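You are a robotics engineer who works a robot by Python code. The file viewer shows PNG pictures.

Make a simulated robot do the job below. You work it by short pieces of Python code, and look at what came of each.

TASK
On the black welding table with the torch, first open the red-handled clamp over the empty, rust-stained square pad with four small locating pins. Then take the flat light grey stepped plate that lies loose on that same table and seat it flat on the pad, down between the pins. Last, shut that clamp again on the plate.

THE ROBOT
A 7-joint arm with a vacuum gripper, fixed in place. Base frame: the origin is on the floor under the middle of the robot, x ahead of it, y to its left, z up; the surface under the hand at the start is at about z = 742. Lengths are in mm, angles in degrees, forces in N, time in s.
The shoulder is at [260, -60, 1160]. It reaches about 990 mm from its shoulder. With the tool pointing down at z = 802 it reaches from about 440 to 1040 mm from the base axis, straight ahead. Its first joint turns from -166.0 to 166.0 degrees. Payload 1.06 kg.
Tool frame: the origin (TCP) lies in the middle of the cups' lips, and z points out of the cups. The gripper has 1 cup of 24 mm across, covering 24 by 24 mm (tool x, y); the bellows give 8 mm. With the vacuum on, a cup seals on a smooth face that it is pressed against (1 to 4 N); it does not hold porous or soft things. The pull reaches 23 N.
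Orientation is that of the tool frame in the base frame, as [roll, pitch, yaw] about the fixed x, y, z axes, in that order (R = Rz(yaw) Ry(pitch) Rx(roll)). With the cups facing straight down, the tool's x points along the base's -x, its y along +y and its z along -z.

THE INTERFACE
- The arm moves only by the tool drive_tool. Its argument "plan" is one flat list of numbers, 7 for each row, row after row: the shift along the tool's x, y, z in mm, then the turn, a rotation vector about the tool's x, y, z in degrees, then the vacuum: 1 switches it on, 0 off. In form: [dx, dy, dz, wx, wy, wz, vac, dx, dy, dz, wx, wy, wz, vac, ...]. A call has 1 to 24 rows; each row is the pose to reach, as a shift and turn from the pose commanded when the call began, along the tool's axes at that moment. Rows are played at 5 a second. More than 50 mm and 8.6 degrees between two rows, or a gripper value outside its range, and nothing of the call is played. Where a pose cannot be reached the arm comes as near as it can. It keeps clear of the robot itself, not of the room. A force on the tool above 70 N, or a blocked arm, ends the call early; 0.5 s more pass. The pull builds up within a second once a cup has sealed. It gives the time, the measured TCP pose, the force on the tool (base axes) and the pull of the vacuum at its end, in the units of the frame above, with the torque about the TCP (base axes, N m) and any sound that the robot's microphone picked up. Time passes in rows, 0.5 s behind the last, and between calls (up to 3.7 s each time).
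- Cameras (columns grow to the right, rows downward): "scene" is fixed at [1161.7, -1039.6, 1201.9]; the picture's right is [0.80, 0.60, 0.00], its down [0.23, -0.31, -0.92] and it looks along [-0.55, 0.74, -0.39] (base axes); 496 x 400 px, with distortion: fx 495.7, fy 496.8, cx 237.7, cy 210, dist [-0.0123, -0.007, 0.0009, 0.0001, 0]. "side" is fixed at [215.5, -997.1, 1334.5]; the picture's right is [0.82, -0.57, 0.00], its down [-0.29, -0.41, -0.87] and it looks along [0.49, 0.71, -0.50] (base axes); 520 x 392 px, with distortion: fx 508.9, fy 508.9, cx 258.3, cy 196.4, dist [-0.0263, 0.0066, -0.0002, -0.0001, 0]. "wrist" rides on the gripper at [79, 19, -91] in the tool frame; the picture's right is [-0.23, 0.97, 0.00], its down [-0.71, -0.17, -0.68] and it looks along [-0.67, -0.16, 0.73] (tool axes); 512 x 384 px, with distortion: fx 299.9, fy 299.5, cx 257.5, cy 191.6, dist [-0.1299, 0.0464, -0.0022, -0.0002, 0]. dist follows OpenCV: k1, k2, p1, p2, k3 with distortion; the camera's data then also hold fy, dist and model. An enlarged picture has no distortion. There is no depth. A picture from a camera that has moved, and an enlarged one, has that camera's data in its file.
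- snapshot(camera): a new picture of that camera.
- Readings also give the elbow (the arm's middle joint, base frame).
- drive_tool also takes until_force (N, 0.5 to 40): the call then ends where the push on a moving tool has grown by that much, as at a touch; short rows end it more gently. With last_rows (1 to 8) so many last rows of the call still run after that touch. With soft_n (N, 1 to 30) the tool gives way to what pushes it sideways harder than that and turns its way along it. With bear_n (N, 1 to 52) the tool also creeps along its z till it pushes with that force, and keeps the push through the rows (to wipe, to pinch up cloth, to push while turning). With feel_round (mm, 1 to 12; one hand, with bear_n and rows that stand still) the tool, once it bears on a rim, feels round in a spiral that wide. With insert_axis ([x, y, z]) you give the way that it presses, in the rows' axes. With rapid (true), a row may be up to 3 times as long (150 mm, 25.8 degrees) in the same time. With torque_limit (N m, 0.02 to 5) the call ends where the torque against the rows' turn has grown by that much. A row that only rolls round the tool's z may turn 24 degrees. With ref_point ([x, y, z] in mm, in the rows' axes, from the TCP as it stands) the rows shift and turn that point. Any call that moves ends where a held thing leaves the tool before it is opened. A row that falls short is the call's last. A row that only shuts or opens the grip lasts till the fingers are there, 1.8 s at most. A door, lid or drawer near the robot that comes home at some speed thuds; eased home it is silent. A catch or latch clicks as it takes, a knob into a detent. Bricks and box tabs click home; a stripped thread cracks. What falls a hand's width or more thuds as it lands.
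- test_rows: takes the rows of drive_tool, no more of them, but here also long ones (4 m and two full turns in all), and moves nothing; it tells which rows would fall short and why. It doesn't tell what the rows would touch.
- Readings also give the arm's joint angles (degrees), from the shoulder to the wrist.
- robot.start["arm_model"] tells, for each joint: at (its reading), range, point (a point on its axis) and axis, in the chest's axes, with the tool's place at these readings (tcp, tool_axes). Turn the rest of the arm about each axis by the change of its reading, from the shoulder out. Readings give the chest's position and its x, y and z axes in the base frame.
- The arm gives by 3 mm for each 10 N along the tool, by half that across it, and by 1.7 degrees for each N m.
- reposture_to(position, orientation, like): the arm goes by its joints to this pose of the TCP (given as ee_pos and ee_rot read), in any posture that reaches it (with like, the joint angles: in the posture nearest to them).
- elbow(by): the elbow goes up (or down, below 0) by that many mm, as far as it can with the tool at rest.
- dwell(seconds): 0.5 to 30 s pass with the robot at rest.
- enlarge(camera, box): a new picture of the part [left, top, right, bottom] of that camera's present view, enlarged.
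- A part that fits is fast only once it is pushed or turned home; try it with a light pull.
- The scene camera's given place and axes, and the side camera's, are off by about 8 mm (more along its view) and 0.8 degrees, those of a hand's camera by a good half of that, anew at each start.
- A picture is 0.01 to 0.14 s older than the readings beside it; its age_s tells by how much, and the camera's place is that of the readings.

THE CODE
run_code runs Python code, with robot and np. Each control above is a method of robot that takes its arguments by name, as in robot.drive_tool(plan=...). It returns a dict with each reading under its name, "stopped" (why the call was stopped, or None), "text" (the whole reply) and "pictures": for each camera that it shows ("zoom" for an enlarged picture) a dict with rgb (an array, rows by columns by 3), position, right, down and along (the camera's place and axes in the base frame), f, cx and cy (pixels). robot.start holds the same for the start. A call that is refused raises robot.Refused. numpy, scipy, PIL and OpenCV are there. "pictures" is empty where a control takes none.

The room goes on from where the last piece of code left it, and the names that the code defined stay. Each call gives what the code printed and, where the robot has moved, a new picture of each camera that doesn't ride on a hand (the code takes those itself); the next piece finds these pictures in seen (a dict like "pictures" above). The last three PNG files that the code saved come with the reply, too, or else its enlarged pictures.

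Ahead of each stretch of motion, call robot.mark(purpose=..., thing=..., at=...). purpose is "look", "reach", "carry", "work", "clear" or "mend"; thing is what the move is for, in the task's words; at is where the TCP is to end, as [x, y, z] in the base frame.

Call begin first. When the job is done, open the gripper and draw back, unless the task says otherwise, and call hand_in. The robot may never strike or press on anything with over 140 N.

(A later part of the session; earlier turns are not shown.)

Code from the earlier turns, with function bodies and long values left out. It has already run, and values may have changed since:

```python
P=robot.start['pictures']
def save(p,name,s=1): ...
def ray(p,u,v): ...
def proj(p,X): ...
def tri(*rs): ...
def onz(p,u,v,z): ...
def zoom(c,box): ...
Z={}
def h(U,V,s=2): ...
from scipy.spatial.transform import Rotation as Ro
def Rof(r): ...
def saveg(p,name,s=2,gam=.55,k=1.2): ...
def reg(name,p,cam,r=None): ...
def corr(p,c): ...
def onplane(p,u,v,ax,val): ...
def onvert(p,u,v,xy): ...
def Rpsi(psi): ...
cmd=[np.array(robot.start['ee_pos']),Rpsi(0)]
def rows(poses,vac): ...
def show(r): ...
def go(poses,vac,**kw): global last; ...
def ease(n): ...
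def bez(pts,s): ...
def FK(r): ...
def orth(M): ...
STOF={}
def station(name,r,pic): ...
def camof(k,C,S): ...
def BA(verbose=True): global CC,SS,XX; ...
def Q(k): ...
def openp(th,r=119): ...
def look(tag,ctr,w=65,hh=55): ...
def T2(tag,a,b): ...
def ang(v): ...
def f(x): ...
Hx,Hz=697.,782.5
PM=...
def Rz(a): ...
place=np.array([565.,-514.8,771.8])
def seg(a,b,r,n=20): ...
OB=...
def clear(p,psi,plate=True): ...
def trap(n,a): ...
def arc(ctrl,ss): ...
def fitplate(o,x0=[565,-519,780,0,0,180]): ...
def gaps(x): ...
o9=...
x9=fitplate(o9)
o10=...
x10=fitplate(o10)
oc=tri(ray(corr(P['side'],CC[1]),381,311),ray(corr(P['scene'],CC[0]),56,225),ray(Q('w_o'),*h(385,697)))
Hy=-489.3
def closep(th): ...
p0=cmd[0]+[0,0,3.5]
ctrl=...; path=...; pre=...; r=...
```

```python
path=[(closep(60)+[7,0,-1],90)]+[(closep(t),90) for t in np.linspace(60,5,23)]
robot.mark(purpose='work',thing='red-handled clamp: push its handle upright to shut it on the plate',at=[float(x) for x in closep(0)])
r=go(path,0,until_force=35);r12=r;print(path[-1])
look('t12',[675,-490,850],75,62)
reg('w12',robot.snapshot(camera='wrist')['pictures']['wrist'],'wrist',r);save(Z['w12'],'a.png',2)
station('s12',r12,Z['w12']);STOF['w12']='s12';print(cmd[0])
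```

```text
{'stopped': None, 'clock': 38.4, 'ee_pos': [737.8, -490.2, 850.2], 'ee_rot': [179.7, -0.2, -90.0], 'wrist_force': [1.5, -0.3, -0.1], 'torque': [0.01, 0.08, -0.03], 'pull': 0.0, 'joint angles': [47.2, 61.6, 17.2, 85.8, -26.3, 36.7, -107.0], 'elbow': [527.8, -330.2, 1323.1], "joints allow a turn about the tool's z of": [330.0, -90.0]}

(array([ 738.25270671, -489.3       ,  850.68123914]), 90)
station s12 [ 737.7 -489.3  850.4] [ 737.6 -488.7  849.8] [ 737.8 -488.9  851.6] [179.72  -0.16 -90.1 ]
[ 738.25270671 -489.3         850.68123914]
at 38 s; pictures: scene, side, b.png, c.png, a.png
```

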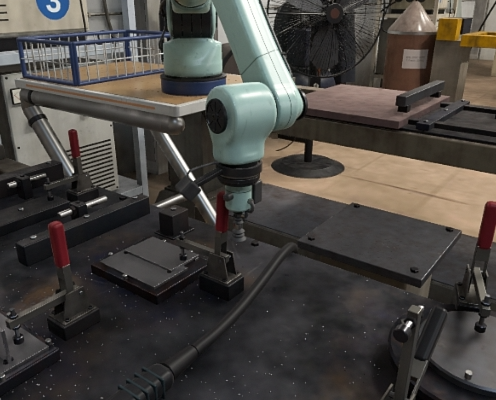

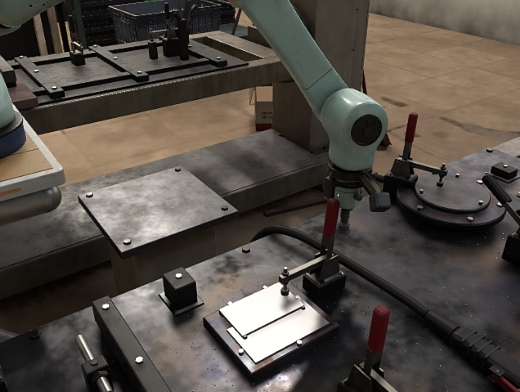

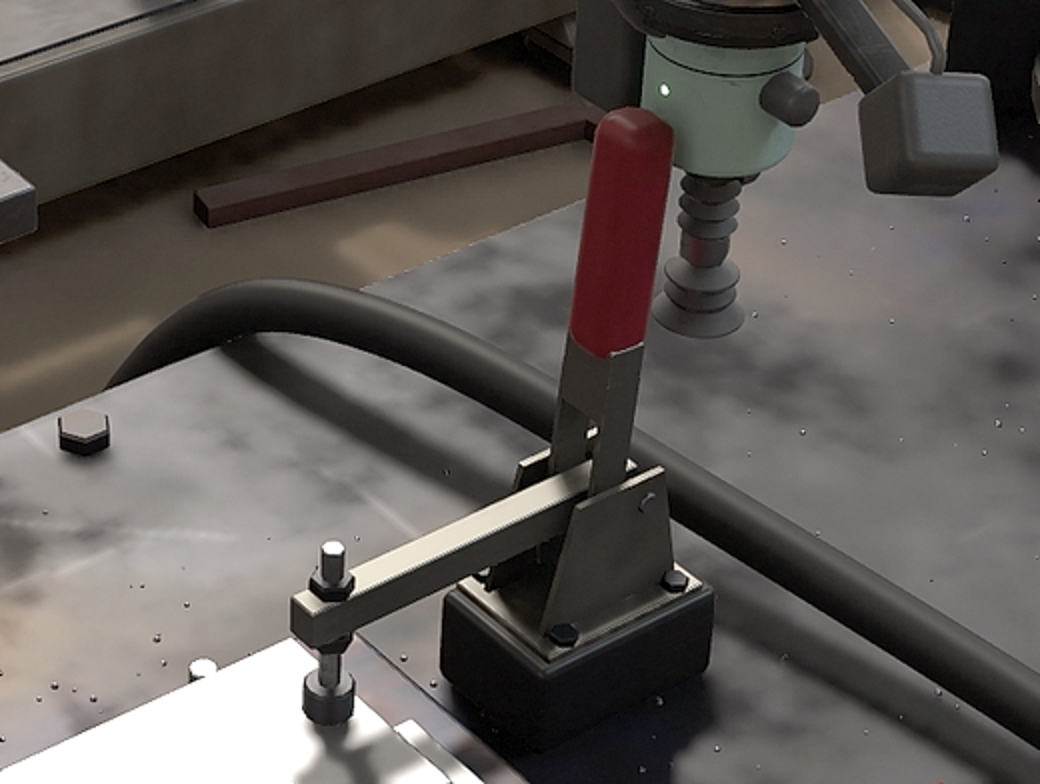

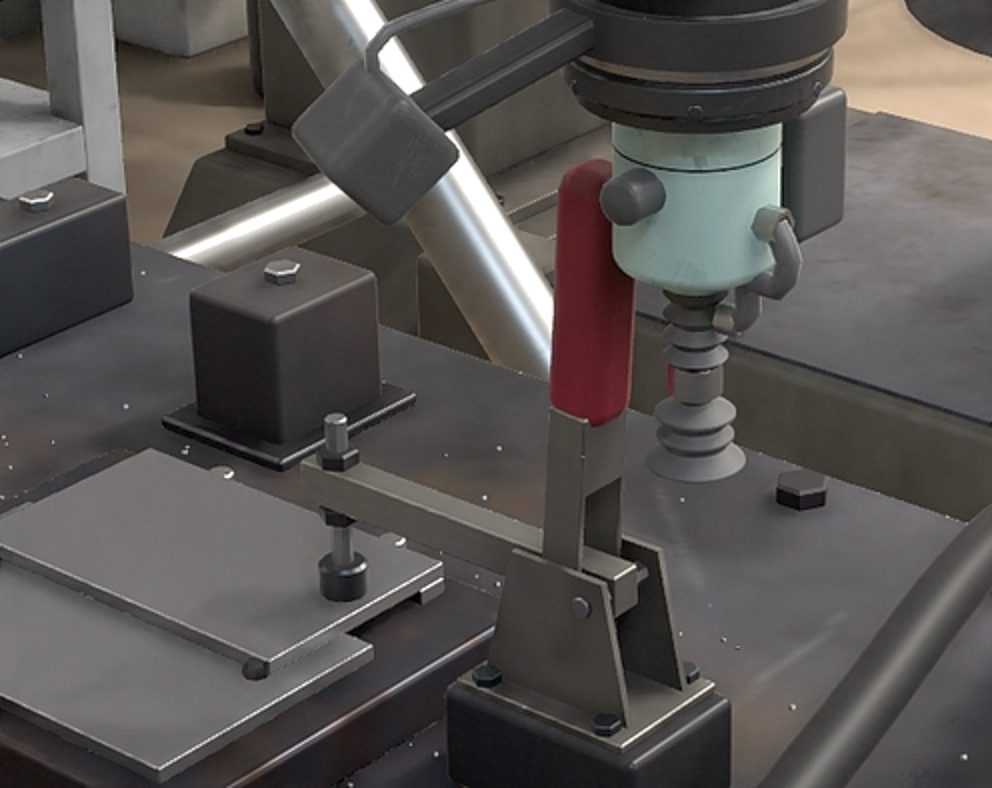

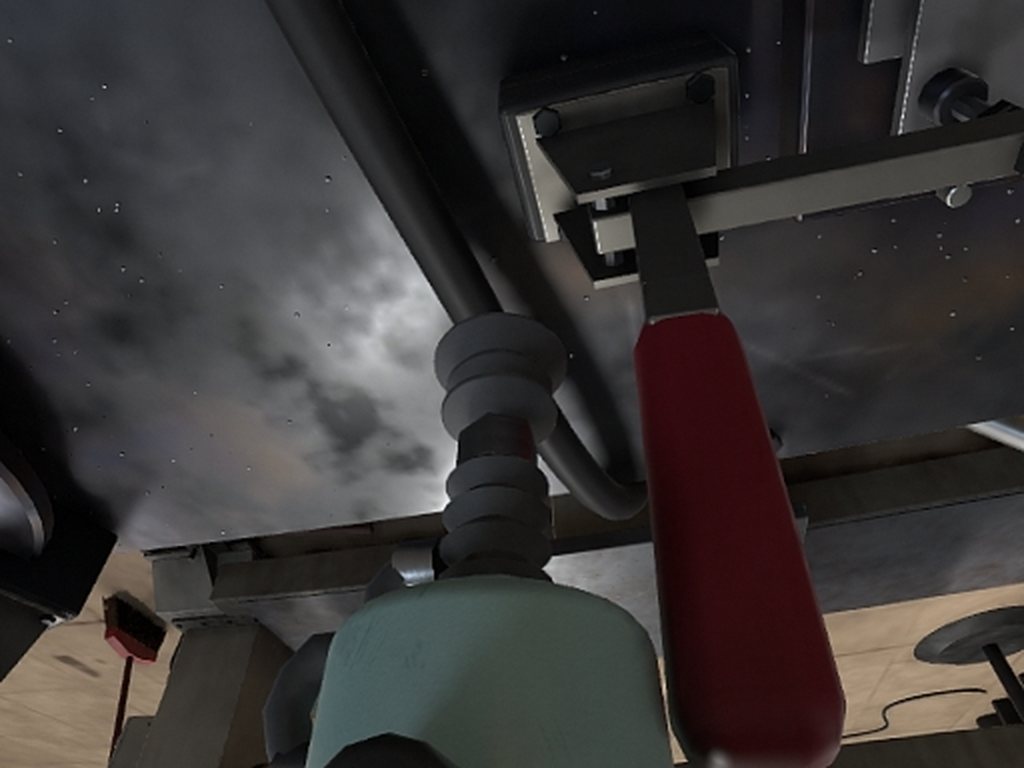

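```python
path=[(np.array([x,Hy,851.3]),90) for x in np.arange(736.5,720,-1.3)]
robot.mark(purpose='work',thing='red-handled clamp: push its handle home',at=[float(x) for x in closep(0)])
r=go(path,0,until_force=20);r13=r;print(r['text'][300:])
reg('side_c2',zoom('side',[255,192,385,312]),'side');reg('scene_c2',zoom('scene',[160,183,270,303]),'scene')
save(Z['side_c2'],'a.png',2);save(Z['scene_c2'],'b.png',2)
reg('w13',robot.snapshot(camera='wrist')['pictures']['wrist'],'wrist',r);save(Z['w13'],'c.png',2)
```

```text
{'stopped': None, 'clock': 41.2, 'ee_pos': [724.2, -489.3, 851.1], 'ee_rot': [179.4, 0.0, -89.9], 'wrist_force': [11.9, 0.5, -2.6], 'torque': [-0.01, 0.57, -0.03], 'pull': 0.2, 'joint angles': [47.9, 60.5, 16.8, 88.4, -26.4, 35.4, -107.5], 'elbow': [524.1, -334.9, 1328.2], "joints allow a turn about the tool's z of": [330.0, -90.0]}

tion: [261.5, -1.6, 1158.4]
chest axes: [[1.0, 0.0, -0.0016], [0.0, 1.0, 0.0012], [0.0016, -0.0012, 1.0]]
at 41 s; pictures: scene, side, a.png, b.png, c.png
```

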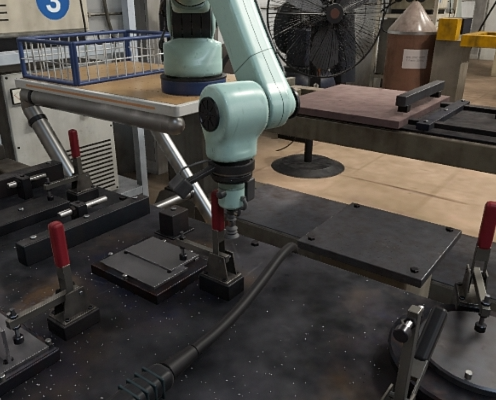

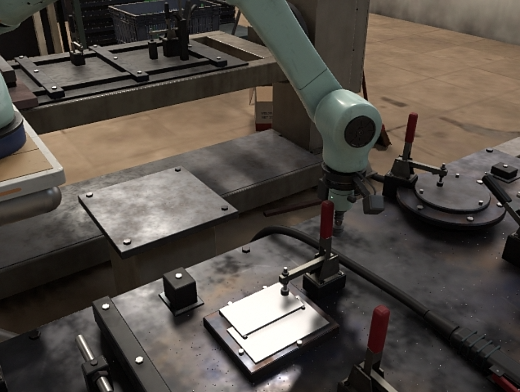

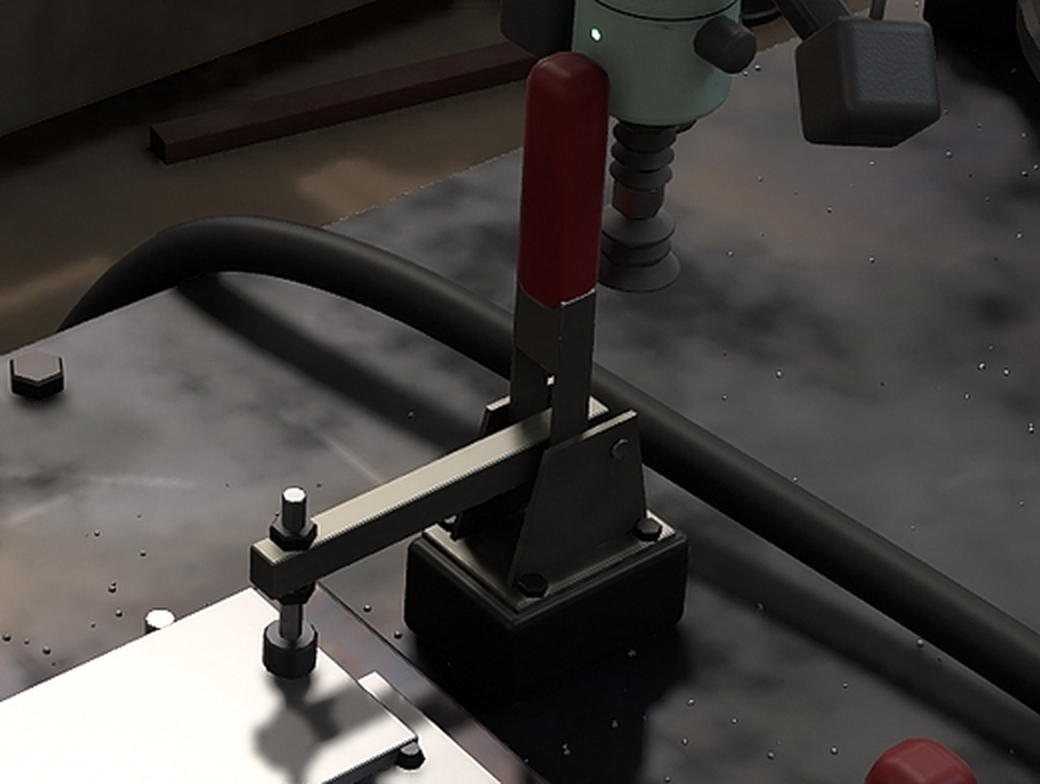

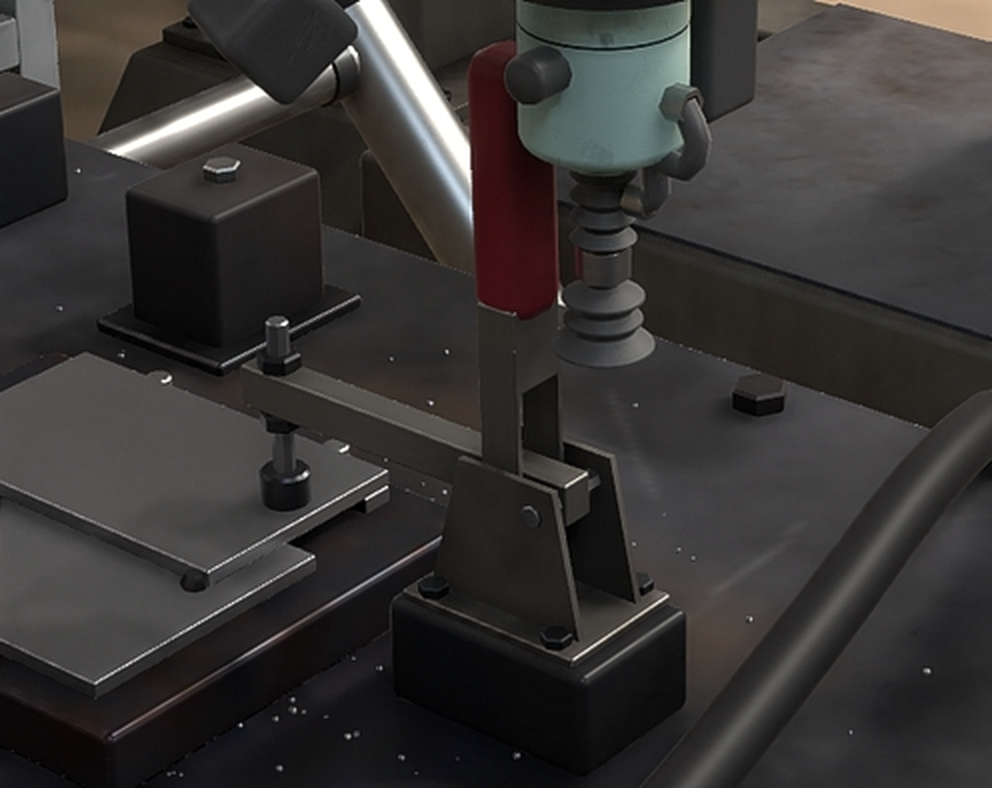

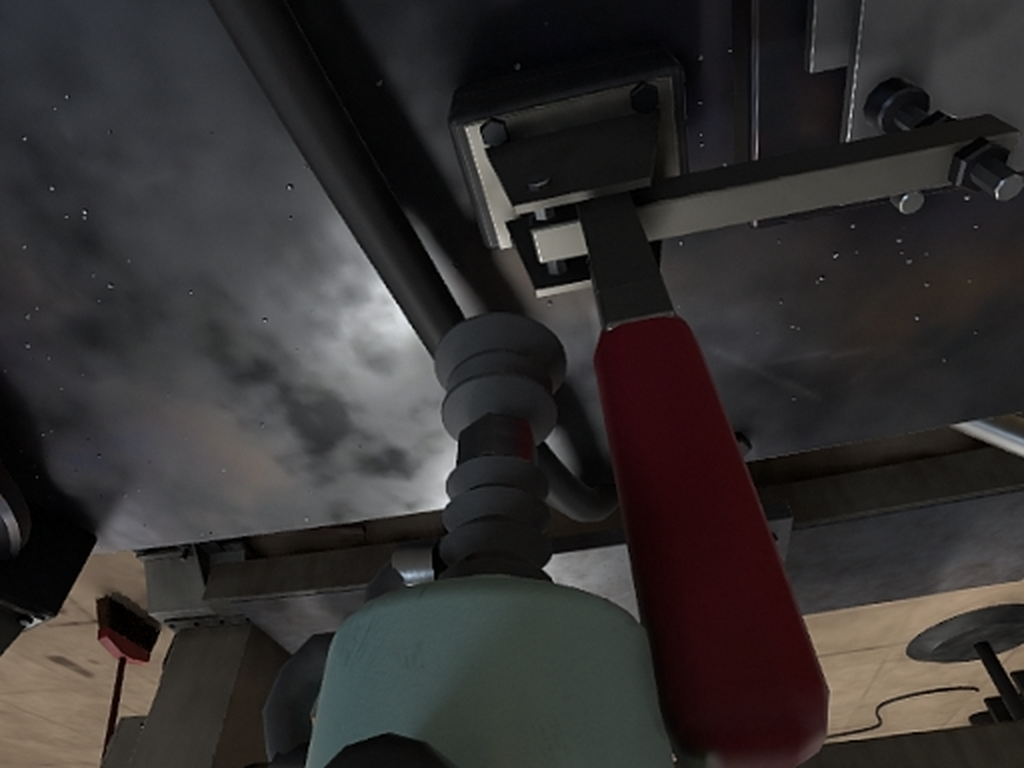

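```python
end=np.array([765,-480,1000.])
path=[(p,90) for p in arc([cmd[0],cmd[0]+[45,0,0],[768,-485,900],end],ease(10))]
print(np.array([p for p,_ in path]).round(0))
robot.mark(purpose='clear',thing='shut clamp on the plate',at=[float(x) for x in end])
r=go(path,0)
reg('side_c3',zoom('side',[255,192,385,312]),'side');reg('scene_f',zoom('scene',[80,170,260,320]),'scene');reg('side_f',zoom('side',[195,270,345,385]),'side')
save(Z['side_c3'],'a.png',2);saveg(Z['scene_f'],'b.png',2,.75,1.1);save(Z['side_f'],'c.png',2)
R=Ro.from_euler('xyz',x10[3:],degrees=True).as_matrix()
print({k:(proj(Q('side_f'),R@(np.array(v)*[.995,.995,1])+x10[:3])[0]*2+.5).round(0) for k,v in PM.items()})
```

```text
[[ 726. -489.  852.]
 [ 738. -489.  855.]
 [ 753. -488.  867.]
 [ 761. -486.  889.]
 [ 765. -485.  914.]
 [ 766. -483.  939.]
 [ 766. -482.  963.]
 [ 765. -481.  982.]
 [ 765. -480.  995.]
 [ 765. -480. 1000.]]
{'stopped': None, 'clock': 43.8, 'ee_pos': [764.9, -481.5, 999.1], 'ee_rot': [-180.0, 0.0, -90.0], 'wrist_force': [-0.1, 1.0, -0.3], 'torque': [-0.02, 0.0, -0.01], 'pull': 0.1, 'joint angles': [48.2, 49.6, 22.8, 83.5, -22.4, 51.3, -108.5], 'elbow': [497.7, -303.6, 1400.4], "joints allow a turn about the tool's z of": [330.0, -90.0]}

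{'L1': array([923., 359.]), 'L2': array([422., 629.]), 'L3': array([225., 402.]), 'L4': array([708., 168.]), 'U1': array([754., 237.]), 'U2': array([333., 448.]), 'U3': array([172., 268.]), 'U4': array([580.,  81.])}
at 44 s; pictures: scene, side, a.png, b.png, c.png
```

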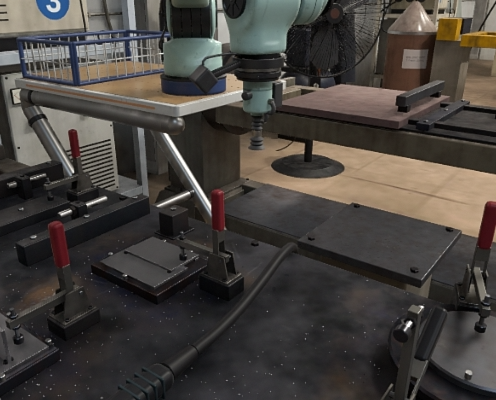

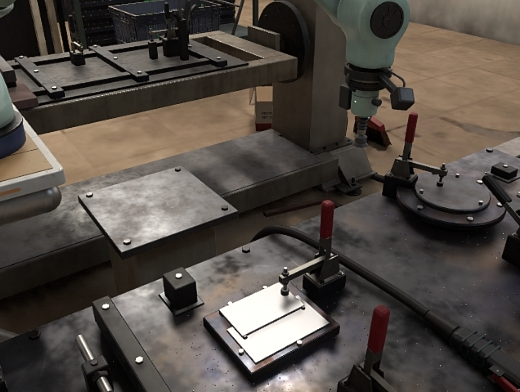

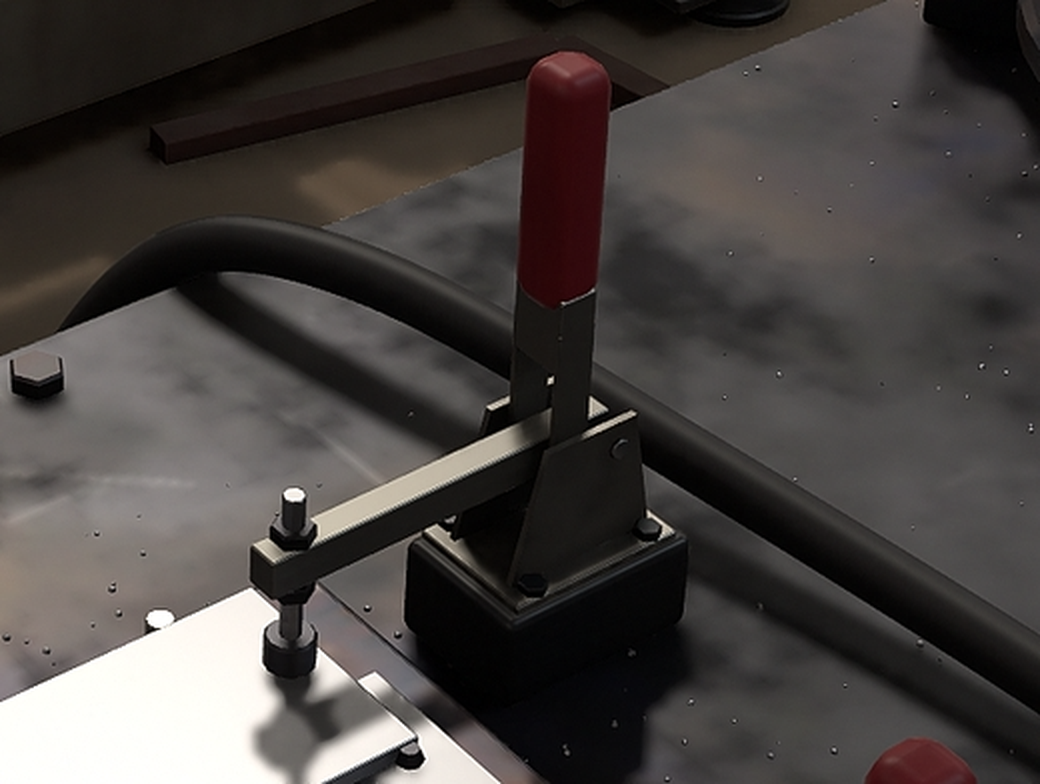

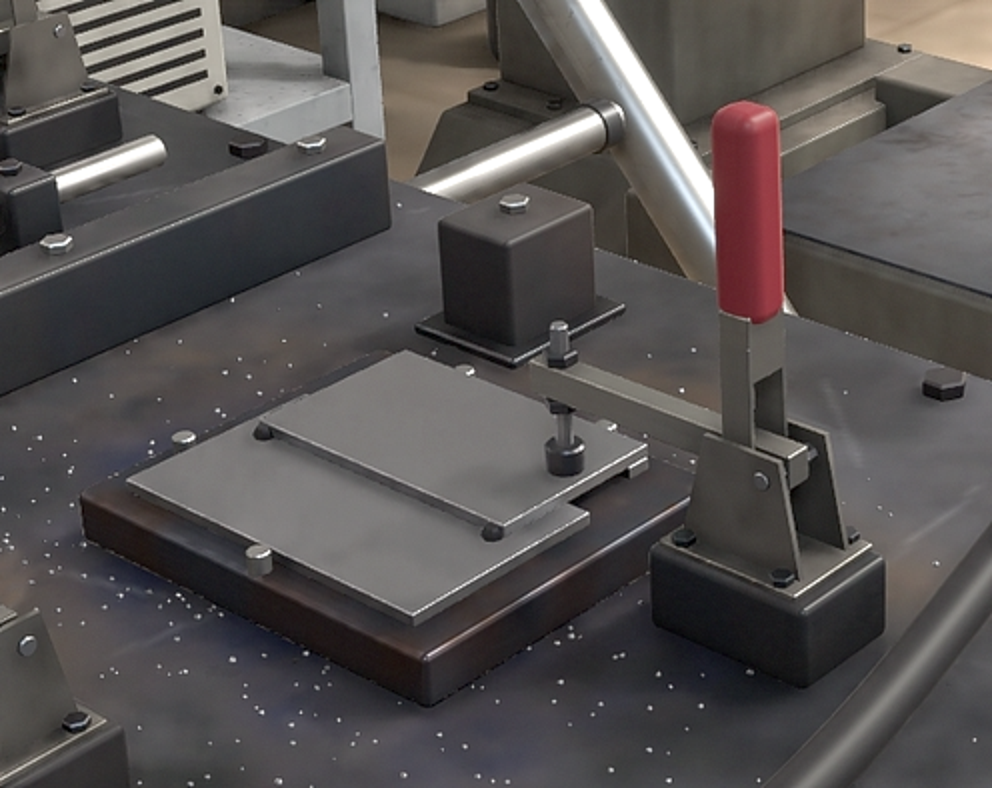

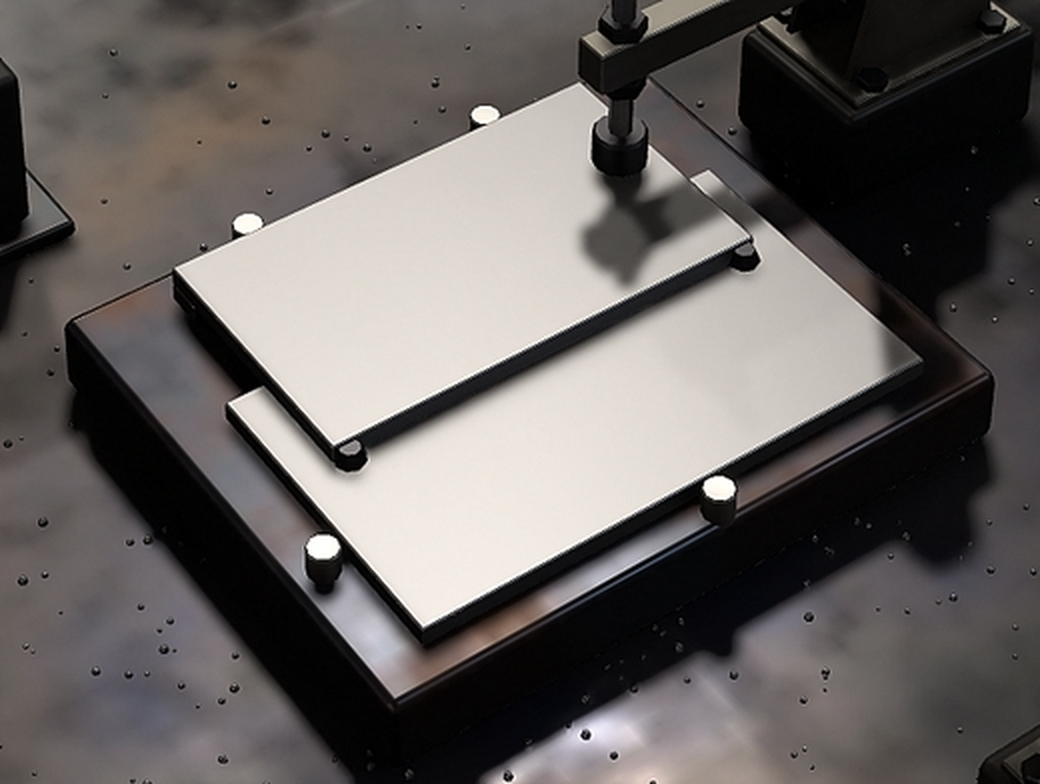

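Request:
hand_in()

```text
Handed in.
```

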